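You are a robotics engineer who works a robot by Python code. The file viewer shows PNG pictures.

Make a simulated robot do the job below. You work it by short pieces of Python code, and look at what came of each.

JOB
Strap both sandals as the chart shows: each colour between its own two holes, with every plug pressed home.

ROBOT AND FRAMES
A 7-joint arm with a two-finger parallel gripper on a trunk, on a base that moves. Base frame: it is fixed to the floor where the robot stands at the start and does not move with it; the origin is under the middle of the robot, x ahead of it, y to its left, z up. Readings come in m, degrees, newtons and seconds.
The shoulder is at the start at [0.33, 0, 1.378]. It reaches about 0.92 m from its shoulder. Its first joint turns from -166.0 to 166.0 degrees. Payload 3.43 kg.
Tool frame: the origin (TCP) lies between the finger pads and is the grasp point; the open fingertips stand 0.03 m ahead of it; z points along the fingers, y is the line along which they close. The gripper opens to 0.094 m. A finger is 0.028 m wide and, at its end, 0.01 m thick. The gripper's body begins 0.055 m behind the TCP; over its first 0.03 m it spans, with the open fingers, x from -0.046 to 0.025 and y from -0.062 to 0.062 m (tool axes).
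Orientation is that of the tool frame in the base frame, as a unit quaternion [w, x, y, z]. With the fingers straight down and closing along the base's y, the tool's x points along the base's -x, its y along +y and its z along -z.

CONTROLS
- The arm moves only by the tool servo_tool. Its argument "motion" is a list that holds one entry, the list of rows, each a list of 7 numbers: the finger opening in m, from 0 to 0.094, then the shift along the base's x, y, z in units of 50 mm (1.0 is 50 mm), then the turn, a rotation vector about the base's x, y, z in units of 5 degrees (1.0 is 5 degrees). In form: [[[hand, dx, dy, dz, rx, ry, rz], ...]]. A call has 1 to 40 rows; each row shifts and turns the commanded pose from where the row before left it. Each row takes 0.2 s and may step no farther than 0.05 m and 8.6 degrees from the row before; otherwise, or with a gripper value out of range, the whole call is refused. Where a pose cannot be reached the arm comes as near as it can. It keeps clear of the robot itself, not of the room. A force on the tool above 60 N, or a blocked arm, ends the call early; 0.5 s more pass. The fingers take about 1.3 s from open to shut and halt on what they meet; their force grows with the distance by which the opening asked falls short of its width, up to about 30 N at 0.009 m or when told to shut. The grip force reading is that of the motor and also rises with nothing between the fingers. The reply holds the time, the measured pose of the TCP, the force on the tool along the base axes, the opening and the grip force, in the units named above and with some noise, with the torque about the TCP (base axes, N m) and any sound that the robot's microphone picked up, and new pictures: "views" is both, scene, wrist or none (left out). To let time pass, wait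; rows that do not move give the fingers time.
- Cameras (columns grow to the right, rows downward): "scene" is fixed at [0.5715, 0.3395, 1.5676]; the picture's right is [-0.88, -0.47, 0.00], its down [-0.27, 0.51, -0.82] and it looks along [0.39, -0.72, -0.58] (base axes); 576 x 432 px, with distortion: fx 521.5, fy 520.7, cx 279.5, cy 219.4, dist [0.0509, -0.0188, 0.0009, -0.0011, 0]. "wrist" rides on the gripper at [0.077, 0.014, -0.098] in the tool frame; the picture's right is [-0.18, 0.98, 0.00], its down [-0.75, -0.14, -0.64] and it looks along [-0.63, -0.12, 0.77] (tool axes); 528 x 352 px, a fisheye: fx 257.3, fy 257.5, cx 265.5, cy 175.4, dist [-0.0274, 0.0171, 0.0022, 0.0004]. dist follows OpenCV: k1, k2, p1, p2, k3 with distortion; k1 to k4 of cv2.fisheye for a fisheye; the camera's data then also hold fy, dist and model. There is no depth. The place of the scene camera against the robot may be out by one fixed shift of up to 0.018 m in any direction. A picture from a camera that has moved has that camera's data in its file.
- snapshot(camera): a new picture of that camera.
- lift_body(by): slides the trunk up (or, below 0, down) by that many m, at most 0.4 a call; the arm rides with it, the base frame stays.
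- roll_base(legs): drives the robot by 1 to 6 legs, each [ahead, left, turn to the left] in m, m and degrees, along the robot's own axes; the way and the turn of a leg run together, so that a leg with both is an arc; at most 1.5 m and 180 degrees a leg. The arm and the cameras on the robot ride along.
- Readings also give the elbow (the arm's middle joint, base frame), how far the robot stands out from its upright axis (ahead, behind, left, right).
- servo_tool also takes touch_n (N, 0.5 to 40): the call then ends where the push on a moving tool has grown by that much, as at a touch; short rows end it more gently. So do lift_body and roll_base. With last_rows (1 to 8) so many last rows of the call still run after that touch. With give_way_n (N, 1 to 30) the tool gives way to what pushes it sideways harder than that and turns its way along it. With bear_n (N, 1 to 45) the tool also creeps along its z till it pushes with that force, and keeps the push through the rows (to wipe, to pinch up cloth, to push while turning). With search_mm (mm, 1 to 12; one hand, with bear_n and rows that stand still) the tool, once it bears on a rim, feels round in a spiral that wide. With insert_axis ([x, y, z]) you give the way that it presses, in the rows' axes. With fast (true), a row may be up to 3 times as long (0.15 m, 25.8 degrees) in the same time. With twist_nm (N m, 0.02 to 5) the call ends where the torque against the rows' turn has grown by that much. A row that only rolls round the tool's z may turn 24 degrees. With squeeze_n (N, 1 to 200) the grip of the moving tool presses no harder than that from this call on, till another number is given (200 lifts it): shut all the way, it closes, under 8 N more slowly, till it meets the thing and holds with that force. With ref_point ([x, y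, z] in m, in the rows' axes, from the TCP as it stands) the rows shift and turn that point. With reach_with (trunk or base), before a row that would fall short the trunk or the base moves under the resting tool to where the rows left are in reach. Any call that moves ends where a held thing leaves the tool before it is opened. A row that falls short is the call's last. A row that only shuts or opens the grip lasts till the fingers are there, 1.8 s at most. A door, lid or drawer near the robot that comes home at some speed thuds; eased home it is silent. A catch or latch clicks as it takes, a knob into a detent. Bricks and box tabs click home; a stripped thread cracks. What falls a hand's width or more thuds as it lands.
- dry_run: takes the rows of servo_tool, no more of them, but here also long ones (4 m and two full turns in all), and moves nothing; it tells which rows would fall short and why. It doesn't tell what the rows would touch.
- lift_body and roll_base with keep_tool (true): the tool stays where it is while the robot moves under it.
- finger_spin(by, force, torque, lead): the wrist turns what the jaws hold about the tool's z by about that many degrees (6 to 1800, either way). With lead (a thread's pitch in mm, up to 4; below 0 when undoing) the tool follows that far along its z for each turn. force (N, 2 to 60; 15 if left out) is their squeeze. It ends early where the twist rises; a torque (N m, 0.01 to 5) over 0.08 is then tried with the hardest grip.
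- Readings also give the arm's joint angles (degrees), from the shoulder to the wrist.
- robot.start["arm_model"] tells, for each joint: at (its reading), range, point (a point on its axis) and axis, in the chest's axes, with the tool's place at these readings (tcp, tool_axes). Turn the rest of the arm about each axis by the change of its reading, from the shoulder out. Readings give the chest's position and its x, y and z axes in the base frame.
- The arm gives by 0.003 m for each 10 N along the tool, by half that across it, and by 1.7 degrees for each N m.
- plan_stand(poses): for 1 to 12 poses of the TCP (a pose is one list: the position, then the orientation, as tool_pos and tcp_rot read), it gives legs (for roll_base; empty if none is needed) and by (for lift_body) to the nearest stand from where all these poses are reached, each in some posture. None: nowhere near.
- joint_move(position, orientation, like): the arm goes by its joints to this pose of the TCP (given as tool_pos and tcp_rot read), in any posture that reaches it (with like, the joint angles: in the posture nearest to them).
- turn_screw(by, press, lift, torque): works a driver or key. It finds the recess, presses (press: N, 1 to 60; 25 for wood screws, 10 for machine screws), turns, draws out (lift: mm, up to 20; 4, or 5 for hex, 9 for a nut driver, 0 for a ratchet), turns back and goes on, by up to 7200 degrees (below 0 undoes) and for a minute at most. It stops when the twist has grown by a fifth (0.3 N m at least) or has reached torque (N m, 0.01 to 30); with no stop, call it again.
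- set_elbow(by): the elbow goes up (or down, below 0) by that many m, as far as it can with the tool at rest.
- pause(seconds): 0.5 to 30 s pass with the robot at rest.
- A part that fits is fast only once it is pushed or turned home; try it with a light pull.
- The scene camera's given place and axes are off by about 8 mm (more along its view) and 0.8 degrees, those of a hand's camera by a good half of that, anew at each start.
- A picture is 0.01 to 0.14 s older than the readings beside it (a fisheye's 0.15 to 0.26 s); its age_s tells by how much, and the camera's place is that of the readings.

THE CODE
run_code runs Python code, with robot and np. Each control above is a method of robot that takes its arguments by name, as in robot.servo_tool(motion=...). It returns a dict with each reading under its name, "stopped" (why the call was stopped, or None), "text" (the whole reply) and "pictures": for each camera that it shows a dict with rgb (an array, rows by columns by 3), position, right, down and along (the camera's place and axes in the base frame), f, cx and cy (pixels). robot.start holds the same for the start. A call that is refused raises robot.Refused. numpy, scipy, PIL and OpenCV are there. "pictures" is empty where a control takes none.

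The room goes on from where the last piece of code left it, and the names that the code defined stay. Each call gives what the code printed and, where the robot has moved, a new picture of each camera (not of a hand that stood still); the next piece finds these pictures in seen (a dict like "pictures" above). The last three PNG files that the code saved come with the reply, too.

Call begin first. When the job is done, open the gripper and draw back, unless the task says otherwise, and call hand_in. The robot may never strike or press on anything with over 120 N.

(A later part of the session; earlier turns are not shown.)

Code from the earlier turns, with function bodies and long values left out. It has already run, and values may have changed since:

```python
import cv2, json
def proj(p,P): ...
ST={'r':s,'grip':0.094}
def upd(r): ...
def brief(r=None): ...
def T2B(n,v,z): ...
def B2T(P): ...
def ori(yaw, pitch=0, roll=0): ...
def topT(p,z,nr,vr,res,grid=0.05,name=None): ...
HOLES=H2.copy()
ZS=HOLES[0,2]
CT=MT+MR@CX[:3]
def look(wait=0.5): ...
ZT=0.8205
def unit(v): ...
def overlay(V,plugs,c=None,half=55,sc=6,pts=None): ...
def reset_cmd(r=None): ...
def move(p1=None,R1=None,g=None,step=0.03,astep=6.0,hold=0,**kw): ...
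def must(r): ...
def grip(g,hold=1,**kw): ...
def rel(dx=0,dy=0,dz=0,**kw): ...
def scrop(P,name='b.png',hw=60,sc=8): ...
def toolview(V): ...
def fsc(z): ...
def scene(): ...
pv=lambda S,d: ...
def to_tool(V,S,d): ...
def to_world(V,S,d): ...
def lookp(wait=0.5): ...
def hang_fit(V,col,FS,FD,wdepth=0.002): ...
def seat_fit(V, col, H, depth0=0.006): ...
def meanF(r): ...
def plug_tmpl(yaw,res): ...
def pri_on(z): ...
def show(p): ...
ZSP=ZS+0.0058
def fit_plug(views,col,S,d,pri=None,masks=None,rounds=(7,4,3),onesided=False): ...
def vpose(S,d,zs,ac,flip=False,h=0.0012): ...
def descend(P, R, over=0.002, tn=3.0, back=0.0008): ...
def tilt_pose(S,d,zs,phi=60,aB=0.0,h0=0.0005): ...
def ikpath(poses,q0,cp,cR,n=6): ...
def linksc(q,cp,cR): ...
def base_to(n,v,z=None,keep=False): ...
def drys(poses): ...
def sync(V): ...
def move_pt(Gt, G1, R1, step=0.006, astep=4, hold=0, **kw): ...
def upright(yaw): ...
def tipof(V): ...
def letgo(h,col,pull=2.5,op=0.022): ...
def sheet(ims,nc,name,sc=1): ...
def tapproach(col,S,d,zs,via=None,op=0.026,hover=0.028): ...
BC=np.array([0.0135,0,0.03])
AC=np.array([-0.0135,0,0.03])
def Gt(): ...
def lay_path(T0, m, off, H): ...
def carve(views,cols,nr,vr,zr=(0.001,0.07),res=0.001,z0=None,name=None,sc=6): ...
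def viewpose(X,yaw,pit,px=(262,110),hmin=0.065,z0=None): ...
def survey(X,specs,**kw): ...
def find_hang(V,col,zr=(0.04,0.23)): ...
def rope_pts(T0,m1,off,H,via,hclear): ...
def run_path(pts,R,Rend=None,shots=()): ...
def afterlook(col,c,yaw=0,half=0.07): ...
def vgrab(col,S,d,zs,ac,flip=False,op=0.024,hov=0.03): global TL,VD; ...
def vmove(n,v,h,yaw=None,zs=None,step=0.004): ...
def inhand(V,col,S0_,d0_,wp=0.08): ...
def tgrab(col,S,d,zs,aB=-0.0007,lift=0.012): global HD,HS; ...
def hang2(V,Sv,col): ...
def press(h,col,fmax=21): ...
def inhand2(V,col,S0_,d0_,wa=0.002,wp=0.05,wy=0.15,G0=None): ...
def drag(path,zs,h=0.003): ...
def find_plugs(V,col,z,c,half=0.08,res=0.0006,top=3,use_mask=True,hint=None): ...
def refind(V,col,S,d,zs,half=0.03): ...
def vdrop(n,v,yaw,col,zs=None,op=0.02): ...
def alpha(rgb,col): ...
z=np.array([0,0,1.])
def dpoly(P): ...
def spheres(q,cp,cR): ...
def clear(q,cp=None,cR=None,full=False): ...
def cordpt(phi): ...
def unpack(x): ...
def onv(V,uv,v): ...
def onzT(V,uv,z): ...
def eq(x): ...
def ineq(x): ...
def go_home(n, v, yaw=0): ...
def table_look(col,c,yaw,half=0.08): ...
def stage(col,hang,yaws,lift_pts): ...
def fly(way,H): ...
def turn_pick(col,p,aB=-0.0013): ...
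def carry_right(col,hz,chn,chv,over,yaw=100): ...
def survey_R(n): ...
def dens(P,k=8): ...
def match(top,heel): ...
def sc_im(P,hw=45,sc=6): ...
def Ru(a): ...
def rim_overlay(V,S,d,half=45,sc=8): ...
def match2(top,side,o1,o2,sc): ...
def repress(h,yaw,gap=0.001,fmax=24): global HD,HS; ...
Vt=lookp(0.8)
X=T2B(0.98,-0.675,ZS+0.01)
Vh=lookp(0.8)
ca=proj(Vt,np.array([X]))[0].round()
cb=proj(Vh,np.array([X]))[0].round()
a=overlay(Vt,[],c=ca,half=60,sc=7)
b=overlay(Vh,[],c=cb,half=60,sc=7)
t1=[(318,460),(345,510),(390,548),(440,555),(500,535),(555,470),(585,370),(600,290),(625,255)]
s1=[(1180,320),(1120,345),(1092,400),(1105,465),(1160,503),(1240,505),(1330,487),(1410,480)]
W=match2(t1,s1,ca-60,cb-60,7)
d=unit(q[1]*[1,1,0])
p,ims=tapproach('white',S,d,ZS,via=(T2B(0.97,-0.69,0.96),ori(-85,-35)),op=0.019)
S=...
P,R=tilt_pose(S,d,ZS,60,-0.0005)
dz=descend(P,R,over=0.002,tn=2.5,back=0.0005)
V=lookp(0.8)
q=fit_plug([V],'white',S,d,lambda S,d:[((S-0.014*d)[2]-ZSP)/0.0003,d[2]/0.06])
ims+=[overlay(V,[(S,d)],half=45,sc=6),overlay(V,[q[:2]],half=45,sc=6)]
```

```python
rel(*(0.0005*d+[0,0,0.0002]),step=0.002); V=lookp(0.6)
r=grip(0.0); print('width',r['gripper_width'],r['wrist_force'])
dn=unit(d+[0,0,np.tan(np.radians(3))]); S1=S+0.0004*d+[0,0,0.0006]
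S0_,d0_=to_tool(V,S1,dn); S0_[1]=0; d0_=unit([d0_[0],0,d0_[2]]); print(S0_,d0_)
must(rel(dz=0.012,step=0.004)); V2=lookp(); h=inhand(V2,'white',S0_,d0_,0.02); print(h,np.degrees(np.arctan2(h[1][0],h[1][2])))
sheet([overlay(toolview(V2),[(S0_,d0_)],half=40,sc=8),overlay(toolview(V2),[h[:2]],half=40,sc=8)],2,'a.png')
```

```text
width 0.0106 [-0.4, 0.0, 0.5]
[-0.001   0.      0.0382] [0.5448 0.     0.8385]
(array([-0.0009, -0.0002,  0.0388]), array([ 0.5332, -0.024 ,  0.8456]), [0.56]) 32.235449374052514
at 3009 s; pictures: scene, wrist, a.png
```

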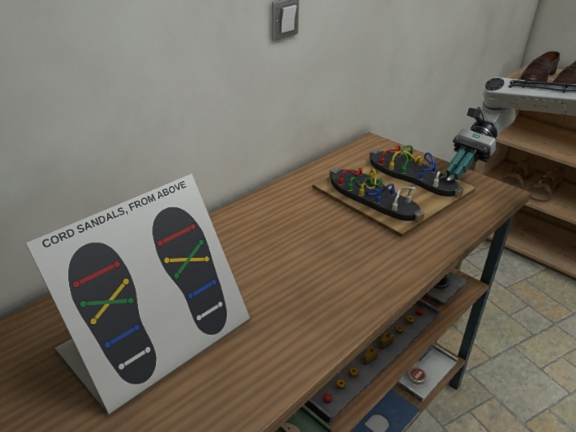

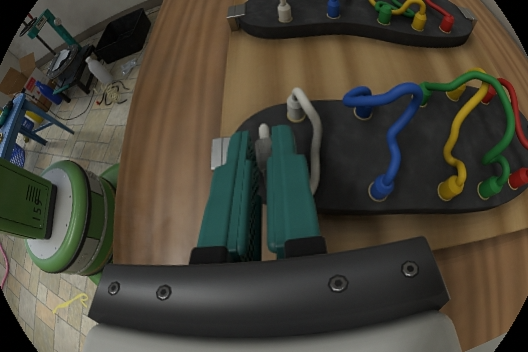

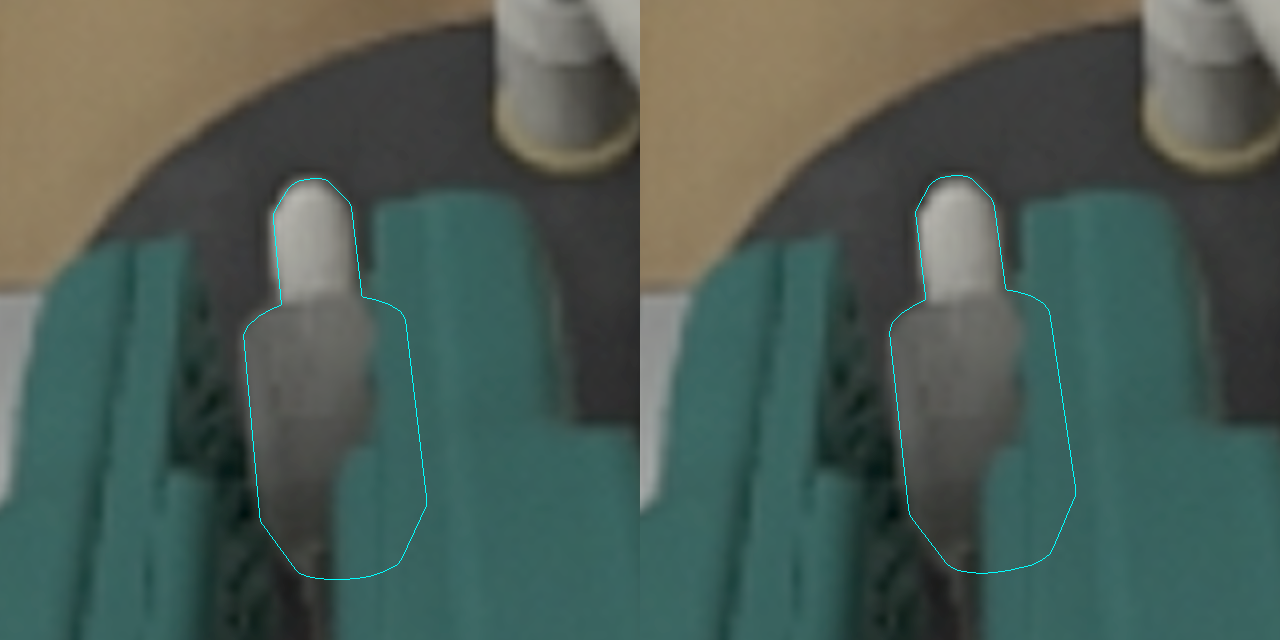

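```python
HS,HD=h[:2]; H=HOLES[10]
way=[(T2B(0.970,-0.68,ZS+0.045),ori(-85,-25)),(T2B(0.976,-0.687,ZS+0.06),upright(-55)),(T2B(0.98,-0.69,ZS+0.06),upright(0)),(H+0.056*z,upright(50)),(H+0.048*z,upright(80)),(H+0.036*z,upright(80))]
t=drys([(g-R@Gt(),R) for g,R in way]+[(H+0.01*z-way[-1][1]@Gt(),way[-1][1])]); print(t)
assert 'every row is in reach' in t
fly(way,H)
```

```text
every row is in reach
t 3032.4 pos [0.7347, -0.9624, 0.9094] F [-0.8, 0.2, 0.2] w 0.0105 g 30.0 q [69.7, 83.6, -129.2, 102.7, 110.0, -34.6, -66.4] stop None
   >> mean force: [-0.02, 0.13, -0.2]
at 3033 s; pictures: scene, wrist, a.png, b.png
```

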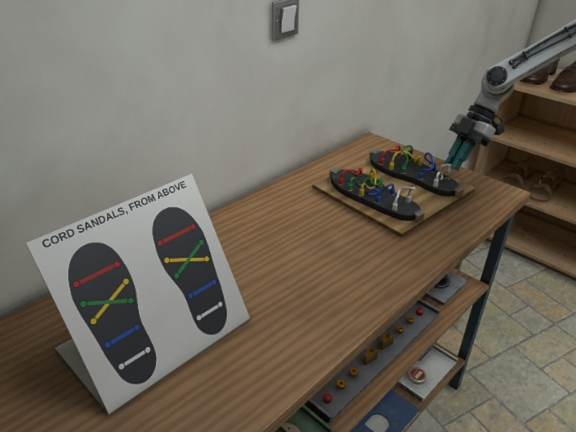

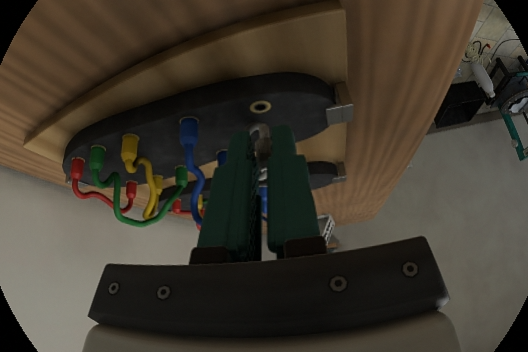

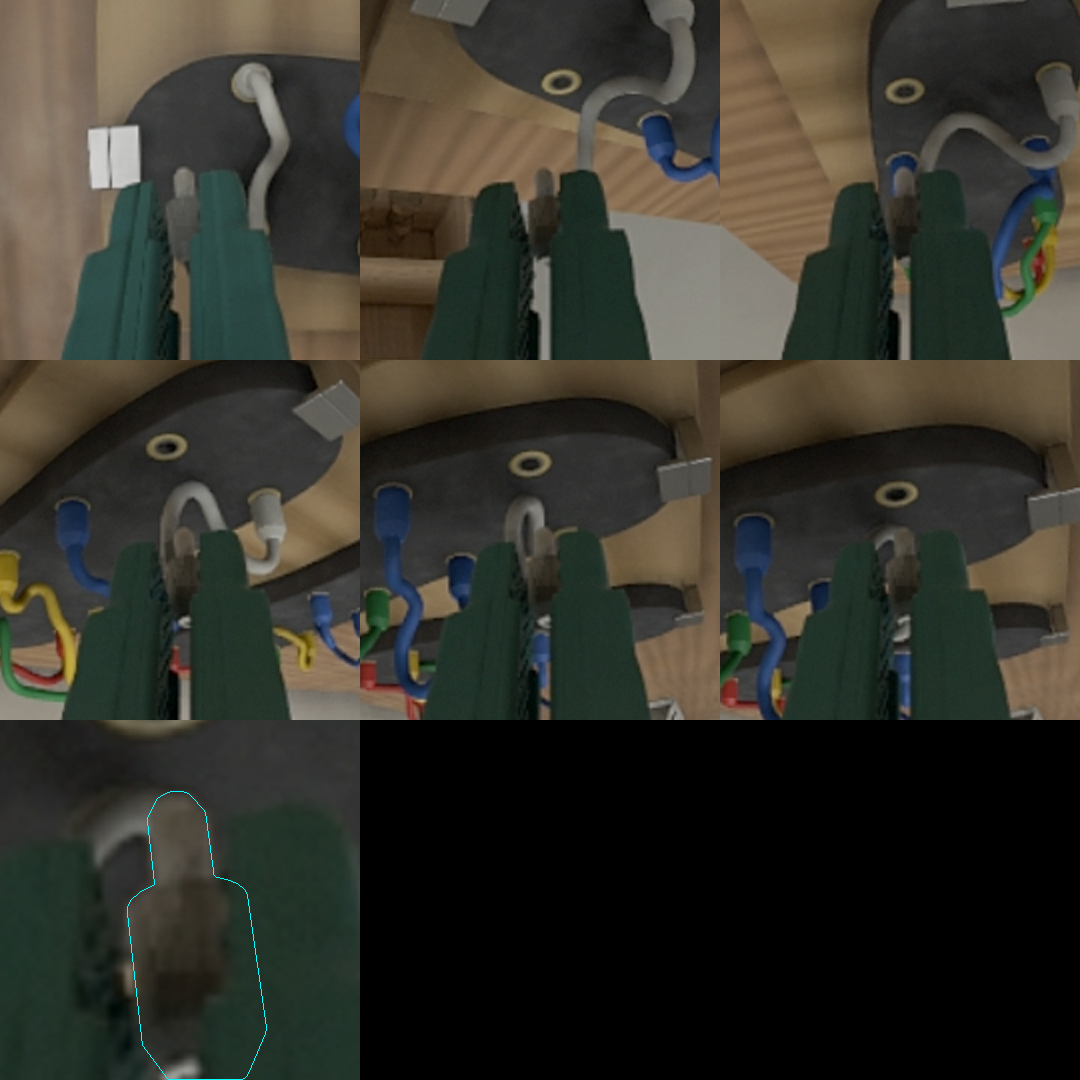

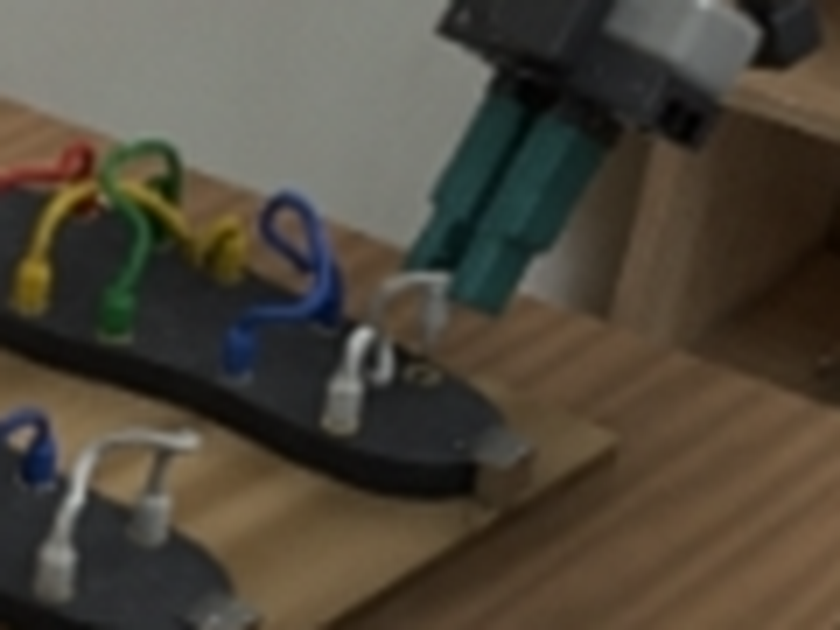

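```python
ok,ims=press(10,'white',fmax=22); brief()
if ok:
    ims+=letgo(10,'white'); must(rel(dz=0.03,step=0.01))
sheet(ims,3,'a.png'); scrop(T2B(1.0,-0.66,ZS+0.02),'b.png',45,9)
```

```text
aligned [ 0.335  -0.1876  0.2577] rings 0 axis [ 0.0006 -0.0032 -1.    ]
depth,Fz,Flat [(-0.7, -0.0, 0.2), (1.4, 0.2, 0.2), (1.4, -0.0, 0.5), (3.1, 2.1, 0.1), (4.6, 3.4, 0.5), (5.8, 3.4, 0.9), (6.0, 5.0, 1.2), (8.2, 7.9, 1.1), (7.2, 9.8, 1.2), (8.3, 11.4, 1.1), (10.3, 9.2, 1.1), (12.1, 9.0, 0.6), (12.6, 12.5, 0.1), (12.3, 16.8, 1.6), (12.2, 21.9, 2.4), (12.2, 24.0, 1.6)] offset [  0.5954   0.0325 -12.2029] w 0.0106 rim 0 ok True
t 3058.5 pos [0.7337, -0.9638, 0.8846] F [-1.5, 0.7, 24.2] w 0.0105 g 29.6 q [69.7, 79.0, -129.0, 97.7, 110.5, -35.5, -70.8] stop None
   >> mean force: [-1.47, 0.88, 23.83]
pull -4.8 rise mm 0.27
seat gap mm 0.66 [0.58]
at 3075 s; pictures: scene, wrist, a.png, b.png
```

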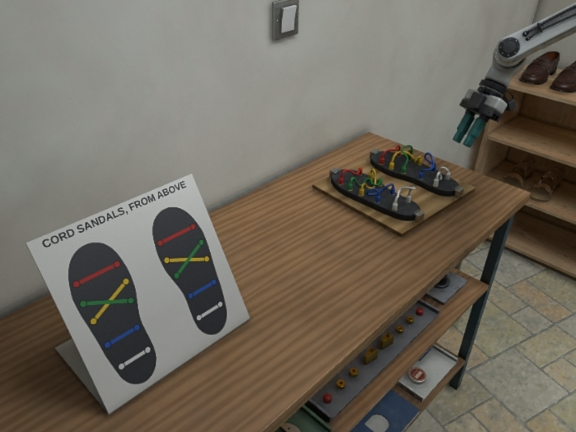

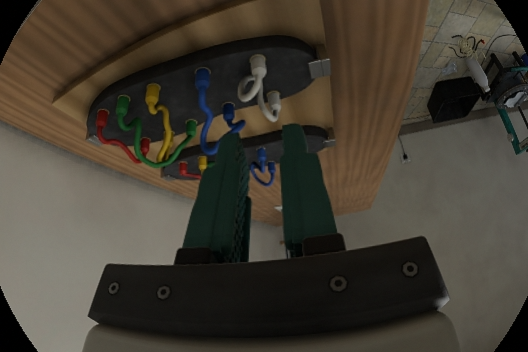

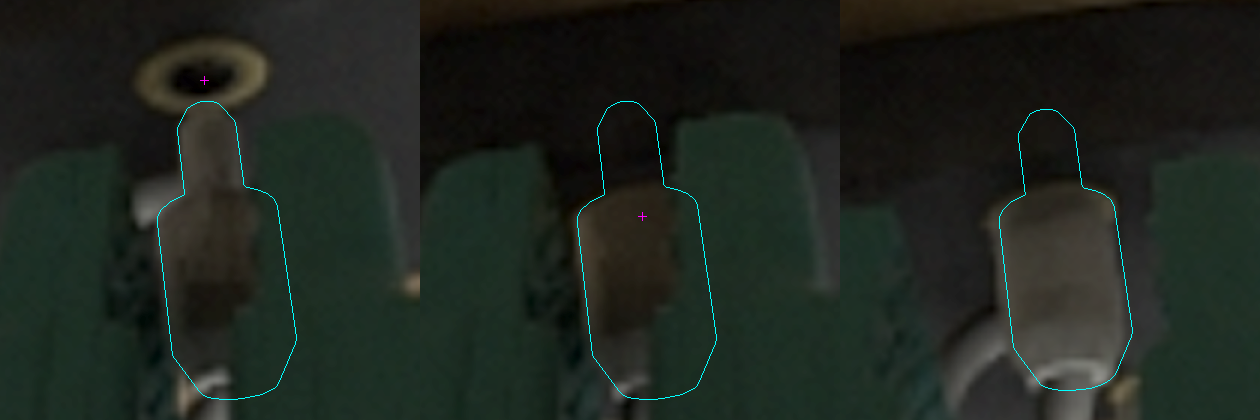

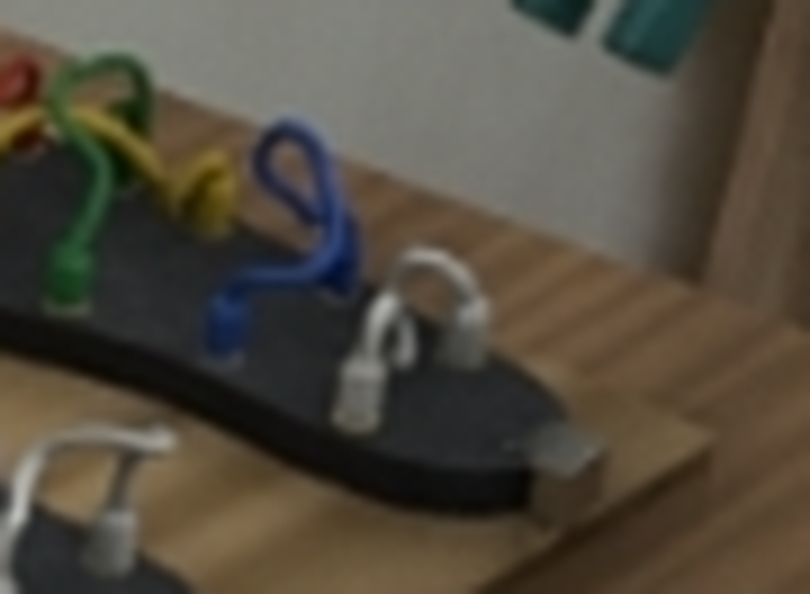

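```python
def upcrop(V,H,rgb=None,w=0.024,lo=-0.008,hi=0.024,res=0.0001):
    C=V['position']; u=unit(H-C); r=unit(np.cross(u,z)); up=np.cross(r,u)
    X,Y=np.meshgrid(np.arange(-w/2,w/2,res),np.arange(hi,lo,-res))
    uv=proj(V,H+X.reshape(-1,1)*r+Y.reshape(-1,1)*up).astype(np.float32)
    im=cv2.remap((V['rgb'] if rgb is None else rgb).astype(np.float32),uv[:,0].reshape(X.shape),uv[:,1].reshape(X.shape),cv2.INTER_CUBIC)
    im=np.clip(255*(np.clip(im,0,255)/np.percentile(im.max(2),99))**0.8,0,255).astype(np.uint8)
    return np.ascontiguousarray(im),np.degrees(np.arcsin(-u[2])),np.linalg.norm(H-C)
def avgview(k=4):
    V=look(1.0); fr=[V['rgb'].astype(np.float32)]+[look(0.5)['rgb'].astype(np.float32) for _ in range(k-1)]
    return V,np.mean(fr,0)
INS={}
def lane(v,rows,order):
    R=ori(0,42)
    for j,k in enumerate(order):
        n=B2T(HOLES[rows[0]+k])[0]; cam=T2B(n-0.088,v+0.014,ZS+0.068); P=cam-R@CT
        if j==0:
            t=drys([(P+0.075*z,R),(P,R)]); assert 'every row is in reach' in t,t
            must(move(P+0.075*z,R,g=0.004,step=0.015))
            print('B corner height',(P+R@BC)[2]-ZS)
        must(move(P,R,step=0.008,touch_n=5)); V,rgb=avgview()
        for r0 in rows:
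            im,el,ds=upcrop(V,HOLES[r0+k],rgb); cv2.putText(im,'%d el%.0f d%.0f'%(r0+k,el,ds*1000),(4,16),0,0.55,(255,255,0),1); INS[r0+k]=im
    must(rel(dz=0.075,step=0.012,touch_n=6))
must(move(T2B(1.02,-0.72,1.0),ori(40,25),g=0.004))
base_to(0.52,-0.58,z=1.34,keep=True)
lane(-0.765,[10],range(5))
lane(-0.585,[15,0],[4,3,2,1,0])
sheet([INS[i] for i in list(range(10,20))+list(range(0,5))],5,'a.png')
```

```text
chest [ 0.5203 -0.5793  1.3385]
B corner height 0.02215639104568301
B corner height 0.02215639104568301
at 3141 s; pictures: scene, wrist, a.png
```

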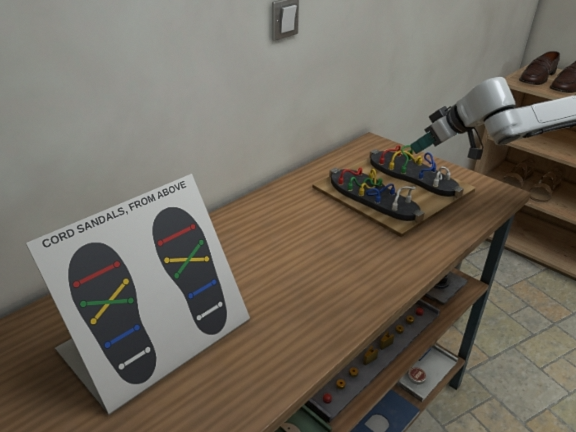

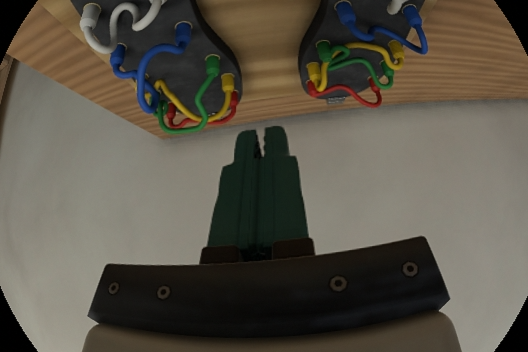

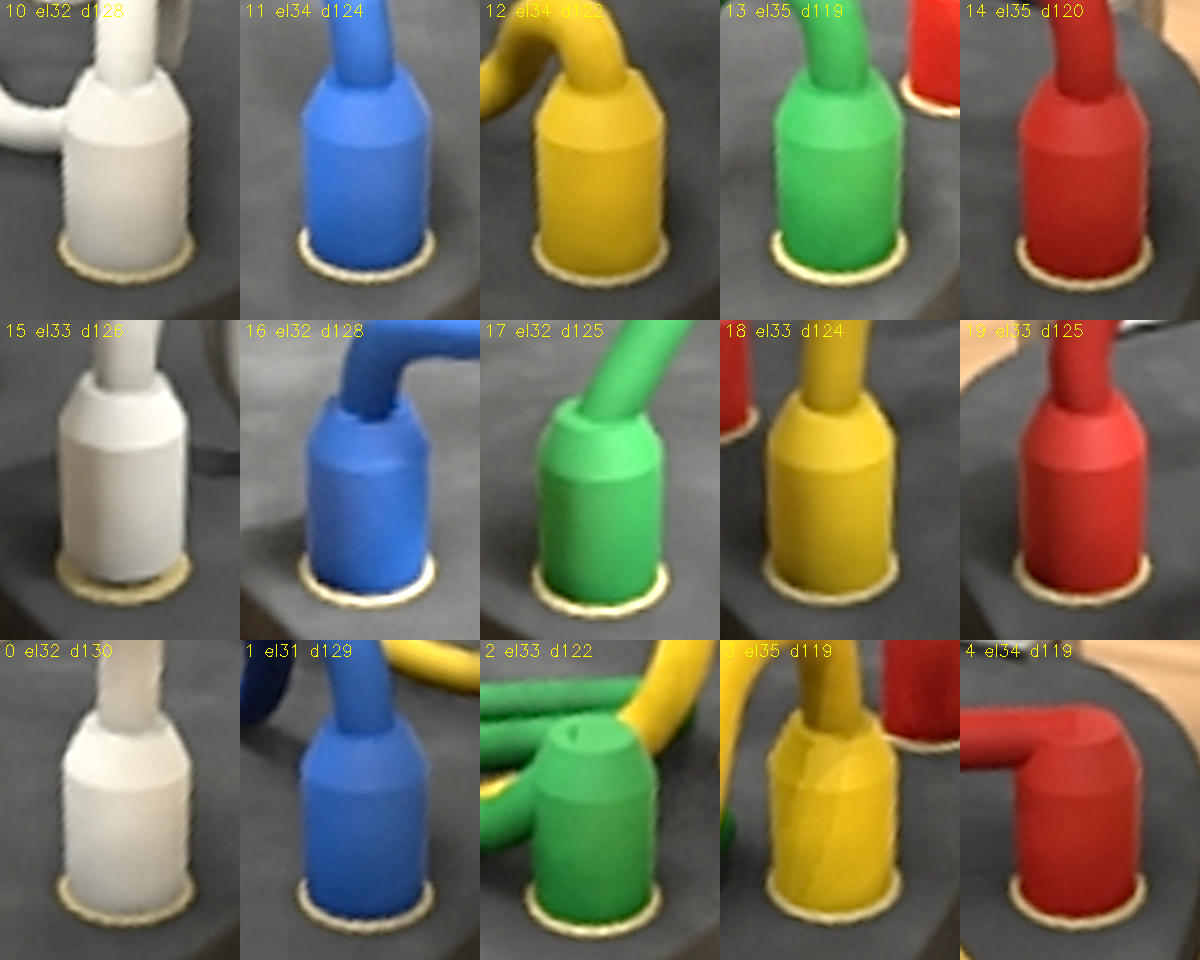

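```python
base_to(0.52,-0.40,z=1.34,keep=True)
lane(-0.415,[5],range(5))
sheet([INS[i] for i in list(range(5,10))+[15,10,0,16,17]],5,'a.png')
```

```text
chest [ 0.5206 -0.3994  1.3387]
B corner height 0.02215639104568301
at 3177 s; pictures: scene, wrist, a.png
```

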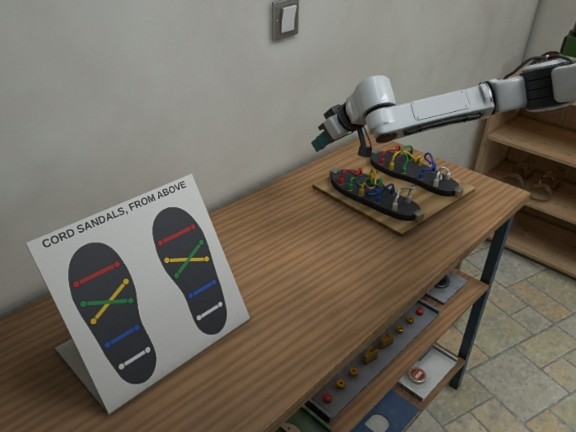

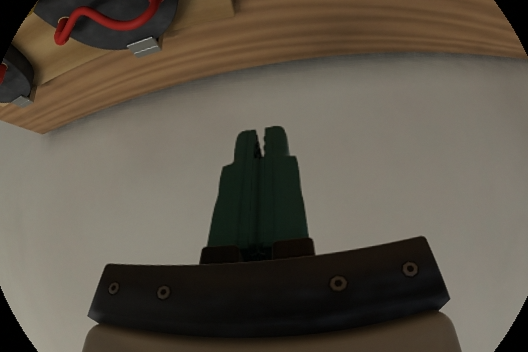

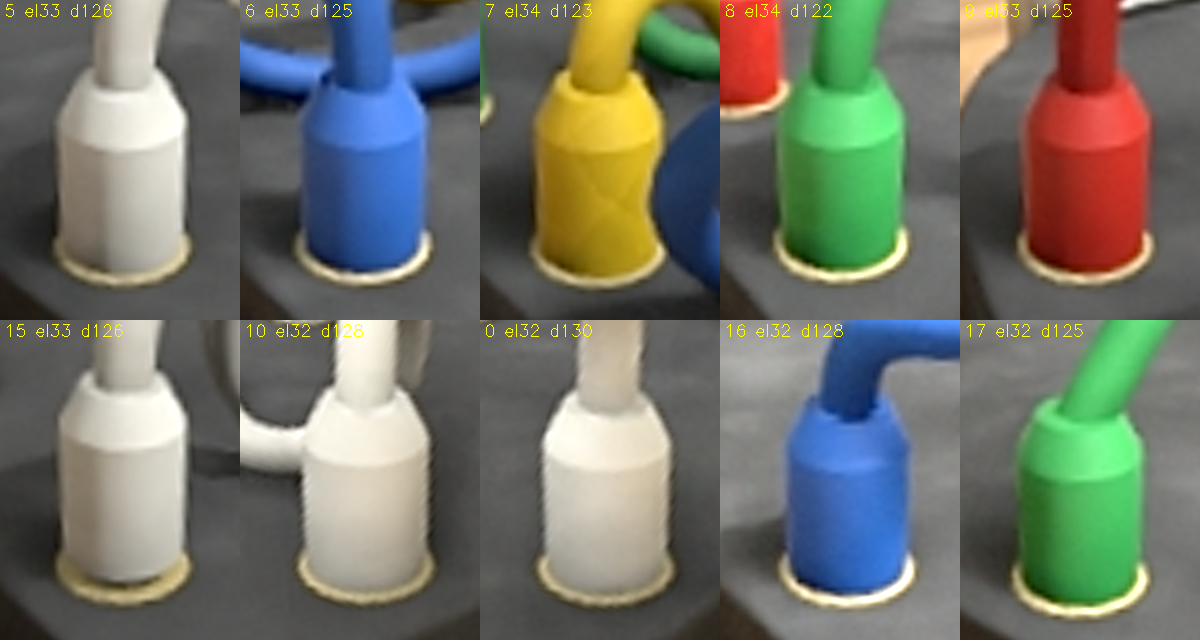

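```python
must(move(T2B(1.05,-0.42,1.0),ori(0,20),g=0.022))
base_to(0.53,-0.58,z=1.385,keep=False)
must(move(T2B(0.99,-0.585,0.98),ori(-50,25)))
for yw in (-90,-86):
    HS,HD=np.array([-0.0022,0,0.0384]),np.array([0.5,0,0.866]); R=upright(yw); P=HOLES[15]-R@HS
    t=drys([(P-0.06*R[:,2],R),(P,R),(P-0.008*z,R)]); print(yw,t[:150])
    if 'every row is in reach' in t: break
must(move(P-0.06*R[:,2]+0.005*z,R,step=0.01))
ims=repress(15,yw,gap=0.0028,fmax=27)
sheet(ims,2,'a.png'); brief()
```

```text
chest [ 0.5305 -0.5834  1.3847]
-90 every row is in reach
w 0.0102 [0.1 0.  0.2]
[(10.1, 1.1), (10.4, 3.8), (9.7, 6.2), (9.9, 8.6), (11.0, 9.0), (11.0, 9.5), (10.3, 12.7), (11.1, 16.0), (11.1, 18.2), (11.0, 20.2), (11.1, 22.9), (10.3, 25.3), (12.3, 25.8), (13.4, 25.9), (13.6, 26.7), (15.7, 25.9)] 0.0104
t 3215.0 pos [0.7683, -0.8725, 0.8808] F [-1.8, 0.4, 26.7] w 0.0104 g 30.1 q [42.7, 47.8, -106.8, 91.8, 30.5, -105.8, 149.7] stop None
   >> mean force: [-1.57, 0.05, 26.05]
at 3215 s; pictures: scene, wrist, a.png
```

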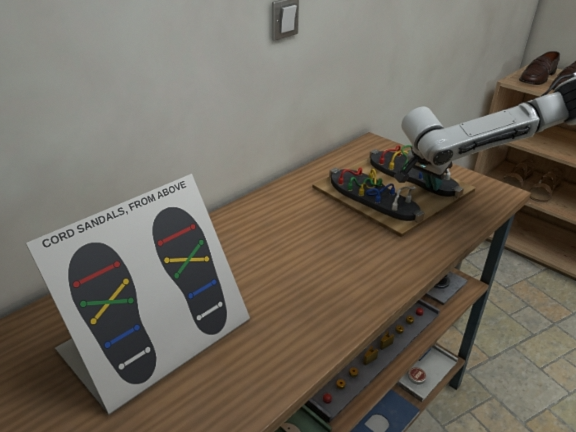

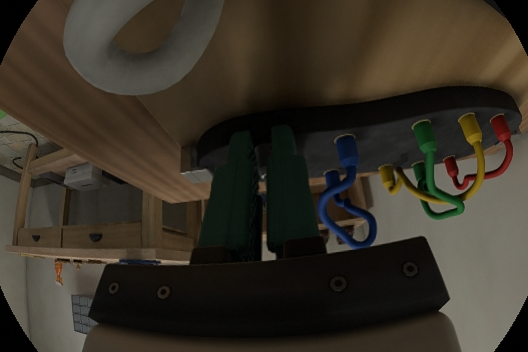

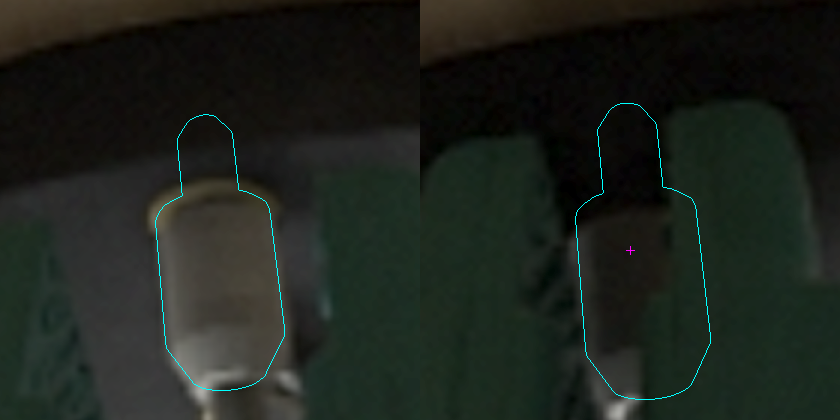

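```python
H=HOLES[15]; F=meanF(ST['r']); log=[]; ims=[]
for k in range(16):
    lat=np.clip(F*[1,1,0]*0.00008,-0.0004,0.0004) if np.hypot(F[0],F[1])>1.0 else np.zeros(3)
    r=rel(lat[0],lat[1],0.001,hold=3); F=meanF(r); V=lookp(0.5); log.append((round(float((H-tipof(V))[2]*1000),1),round(float(F[2]),1)))
    if F[2]<2.0: break
print(log)
grip(0.022); reset_cmd(); R=ST['cmd'][1]
must(rel(*(-0.010*R[:,2]),step=0.004))
for w in (0.5,5,15):
    robot.pause(seconds=w); V,rgb=avgview(3); ims.append(upcrop(V,H,rgb)[0])
ims.append(upcrop(V,HOLES[16],rgb)[0])
sheet(ims,4,'a.png')
```

```text
[(15.8, 22.0), (15.9, 19.8), (15.2, 17.1), (14.9, 14.6), (14.9, 12.6), (15.5, 9.5), (15.5, 7.4), (15.3, 5.1), (15.8, 2.9), (15.3, 0.4)]
at 3257 s; pictures: scene, wrist, a.png
```

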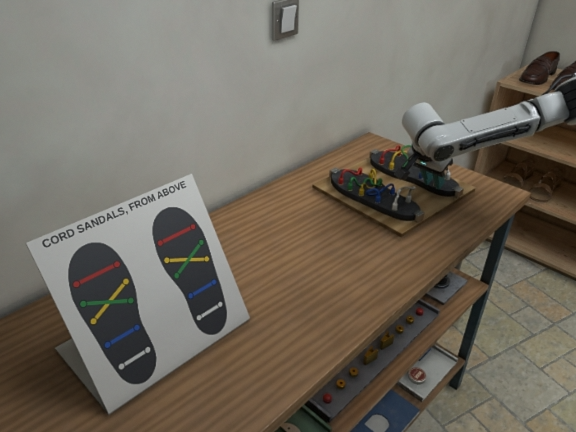

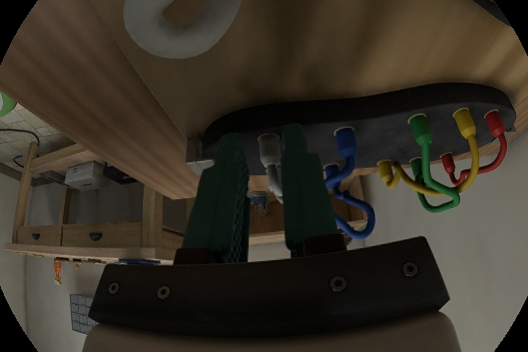

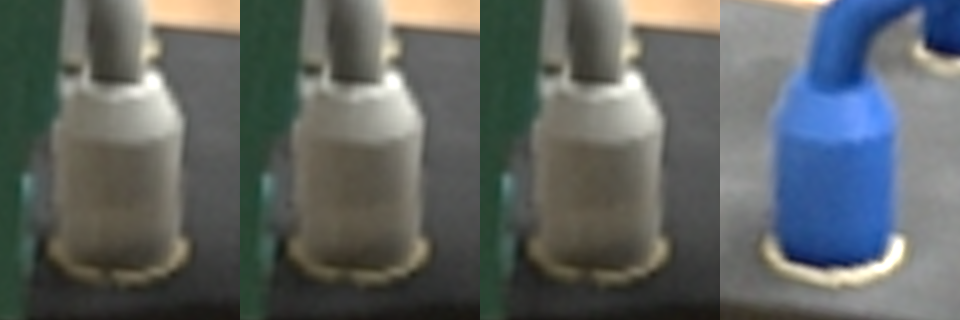

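```python
R=upright(-90); P=H+0.0003*z-R@HS
V0=lookp(0.8); e=(ST['cmd'][0]-V0['tool'])
must(move(P-0.005*R[:,2]+0.7*e,R,step=0.002,touch_n=5)); must(move(P+0.7*e,R,step=0.002,touch_n=5))
r=grip(0.0); F=meanF(upd(robot.pause(seconds=1.0))); print('w',r['gripper_width'],F.round(1))
def stepF(dz):
    global F
    lat=np.clip(F*[1,1,0]*0.00008,-0.0004,0.0004) if np.hypot(F[0],F[1])>1.0 else np.zeros(3)
    r=rel(lat[0],lat[1],dz,hold=3); snd=[l for l in r['text'].split('\n') if 'sound' in l.lower() or 'heard' in l.lower() or 'click' in l.lower()]
    r=upd(robot.pause(seconds=1.0)); F=meanF(r); V=lookp(0.5)
    return (round(float((H-tipof(V))[2]*1000),1),round(float(F[2]),1))+tuple(snd)
log=[]
for k in range(12):
    log.append(stepF(0.0005))
    if F[2]<-5: break
print('up',log); V,rgb=avgview(3); ims=[overlay(V,[to_world(V,HS,HD)],half=35,sc=6,pts=[H])]
log=[]
for k in range(16):
    log.append(stepF(-0.001))
    if F[2]>17: break
print('down',log); V,rgb=avgview(3); ims.append(overlay(V,[to_world(V,HS,HD)],half=35,sc=6,pts=[H]))
sheet(ims,2,'a.png')
```

```text
w 0.0102 [0.  0.1 0. ]
up [(12.2, -3.5), (12.2, -3.4), (12.2, -3.5), (12.2, -5.5)]
down [(12.2, -3.2), (12.2, -3.9), (12.1, 0.3), (12.1, 1.4), (12.1, 3.8), (12.2, 6.6), (12.1, 8.6), (12.2, 11.3), (11.6, 14.1), (11.8, 16.3), (11.5, 19.1)]
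at 3303 s; pictures: scene, wrist, a.png
```

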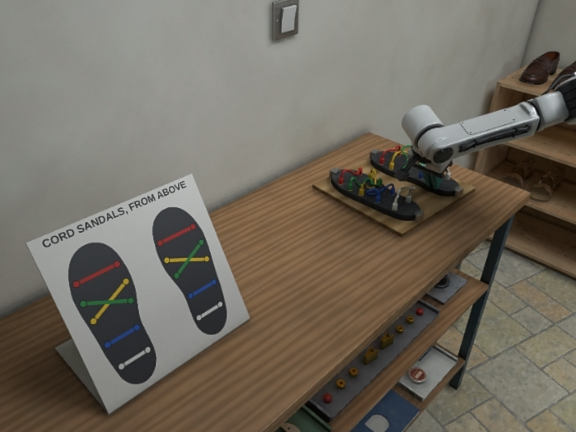

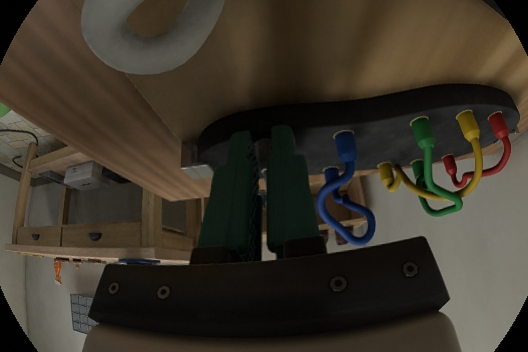

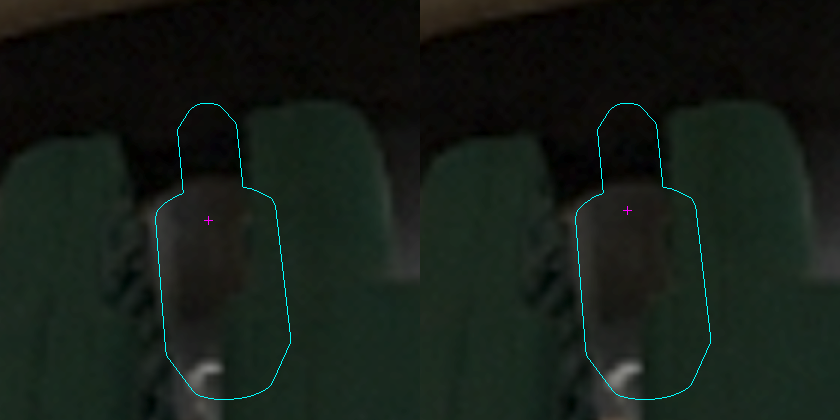

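```python
log=[]
for k in range(14):
    log.append(stepF(0.001))
    if F[2]<2.0: break
print(log)
grip(0.022); reset_cmd(); R=ST['cmd'][1]
must(rel(*(-0.010*R[:,2]),step=0.004)); must(rel(*(-0.03*R[:,2]+[0,0,0.025]),step=0.008,touch_n=6)); must(rel(dz=0.04,step=0.01))
must(move(T2B(1.02,-0.585,1.0),ori(-30,30),g=0.004))
base_to(0.52,-0.58,z=1.34,keep=True)
old15=INS[15]
lane(-0.585,[15,0],[0,1])
sheet([old15,INS[15],INS[16],INS[0],INS[1]],5,'a.png')
```

```text
[(11.5, 15.9), (11.2, 13.6), (11.5, 11.0), (11.3, 8.7), (12.1, 6.3), (11.7, 3.7), (11.4, 1.4)]
chest [ 0.5309 -0.5844  1.3396]
B corner height 0.02215639104568301
at 3346 s; pictures: scene, wrist, a.png
```

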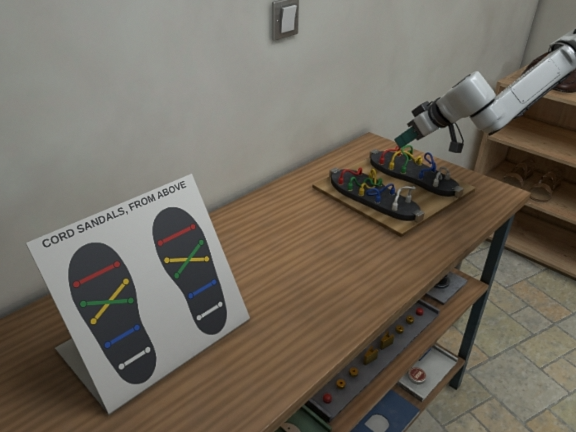

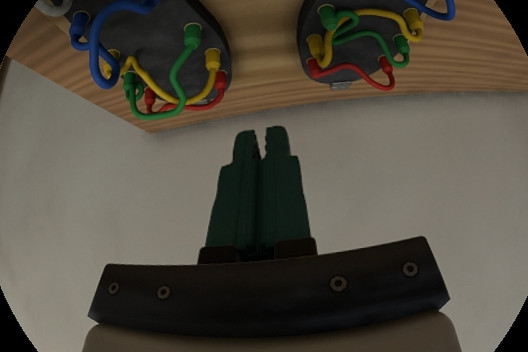

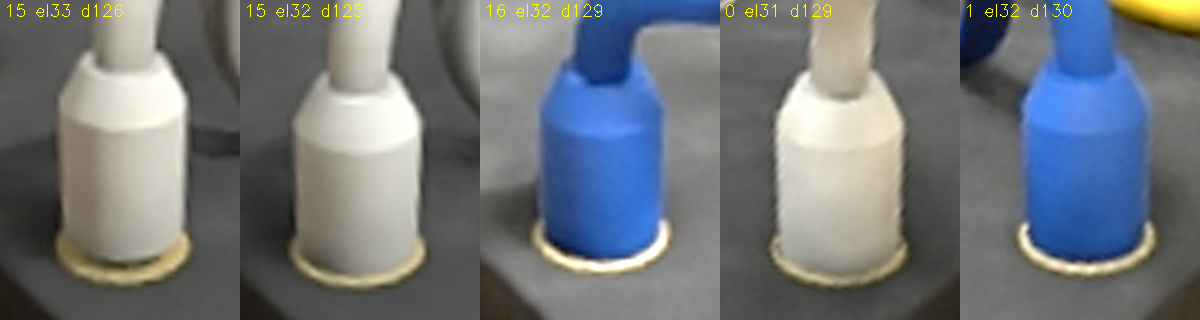

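```python
must(move(T2B(1.05,-0.585,1.03),ori(0,0),g=0.094))
base_to(0.62,-0.55,z=1.39,keep=True)
P,R=viewpose(T2B(1.075,-0.585,ZS),0,-20,px=(264,105),hmin=0.115); print(drys([(P,R)]),B2T(P))
must(move(P,R,g=0.094)); V,rgb=avgview(3); V['rgb']=np.clip(rgb*1.5,0,255).astype(np.uint8)
top=topT(V,ZS+0.009,(0.92,1.23),(-0.745,-0.425),0.0005,0)
Sv=scene(); o=T2B(0.9927,0.32,ZT); ex=T2B(0,-0.297,0); ey=T2B(1.149-0.9927,0,1.0825-ZT)
a,b=np.meshgrid(np.linspace(0,1,600),np.linspace(1,0,620)); uv=proj(Sv,o+a.reshape(-1,1)*ex+b.reshape(-1,1)*ey).astype(np.float32)
ch=cv2.remap(Sv['rgb'],uv[:,0].reshape(a.shape),uv[:,1].reshape(a.shape),cv2.INTER_CUBIC)
sheet([np.ascontiguousarray(ch),top],2,'a.png')
```

```text
chest [ 0.6208 -0.5501  1.388 ]
every row is in reach [ 1.1018 -0.5791  1.0005]
at 3355 s; pictures: scene, wrist, a.png
```

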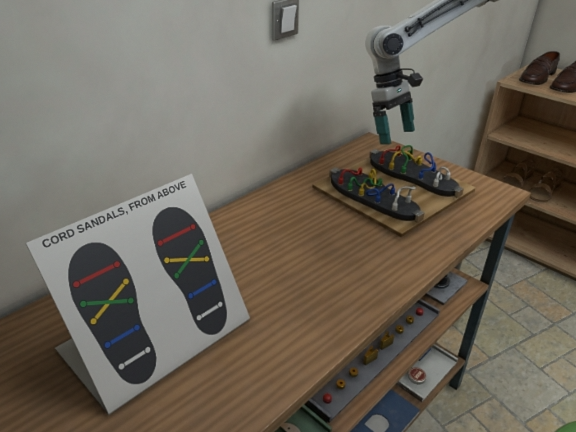

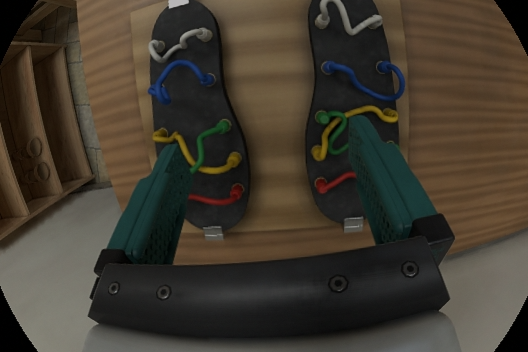

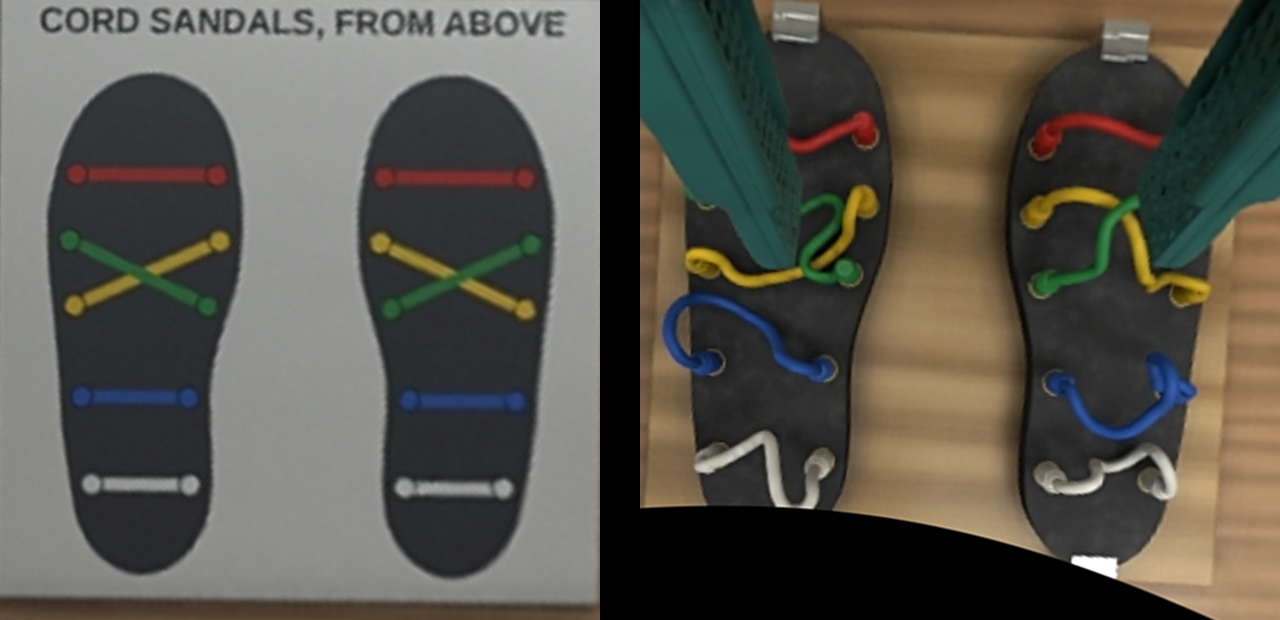

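```python
must(move(T2B(1.08,-0.585,1.12),ori(0,0),g=0.094))
base_to(0.45,-0.55,keep=False)
robot.pause(seconds=20); V,rgb=avgview(3); V['rgb']=np.clip(rgb*1.4,0,255).astype(np.uint8); brief()
print(B2T(ST['cmd'][0]))
scrop(T2B(1.07,-0.575,ZS+0.01),'a.png',80,6)
```

```text
chest [ 0.4464 -0.5495  1.3901]
t 3379.7 pos [0.6918, -0.8262, 1.1212] F [0.2, -0.2, 0.0] w 0.0937 g 0.0 q [51.6, 107.4, -114.5, 122.9, 92.3, -60.6, 66.8] stop None
   >> mean force: [-0.15, 0.18, 0.36]
[ 0.9027 -0.5879  1.1215]
at 3380 s; pictures: scene, wrist, a.png
```

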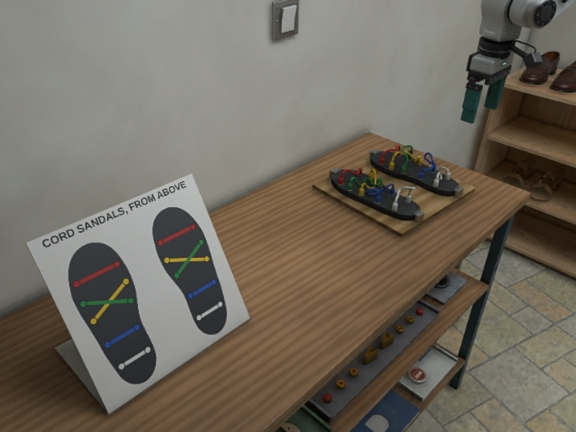

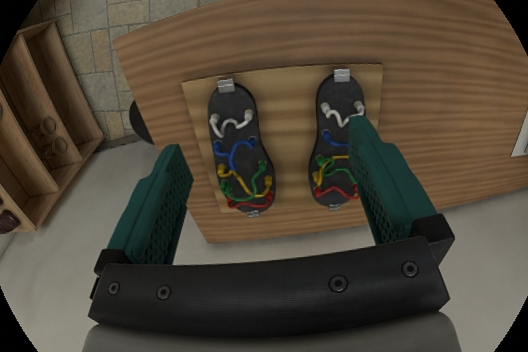

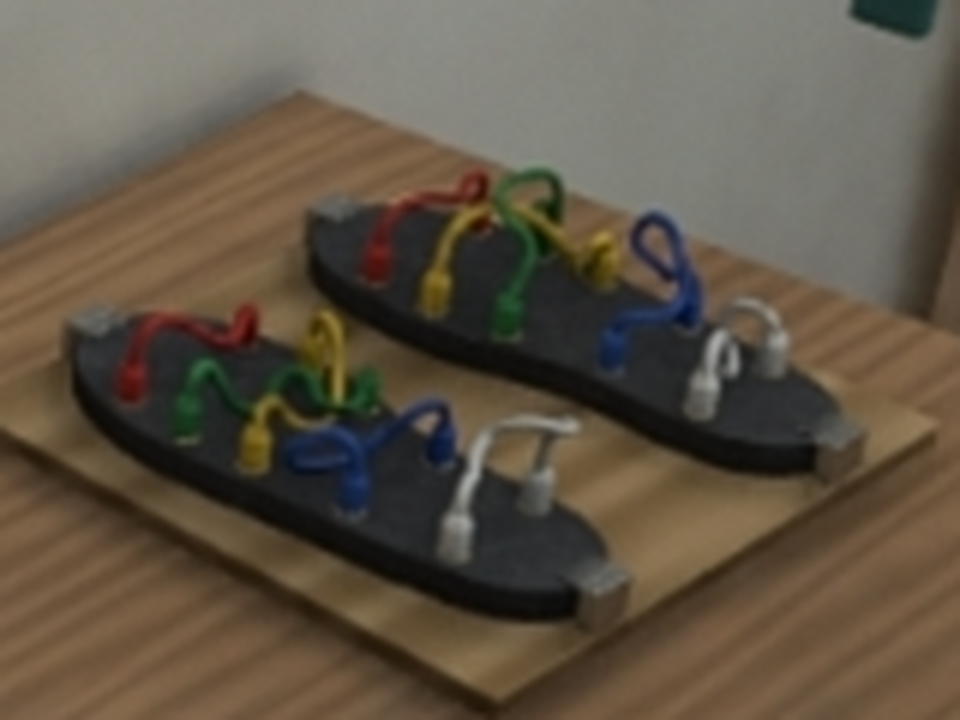

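Request:
hand_in()

```text
Handed in.
```

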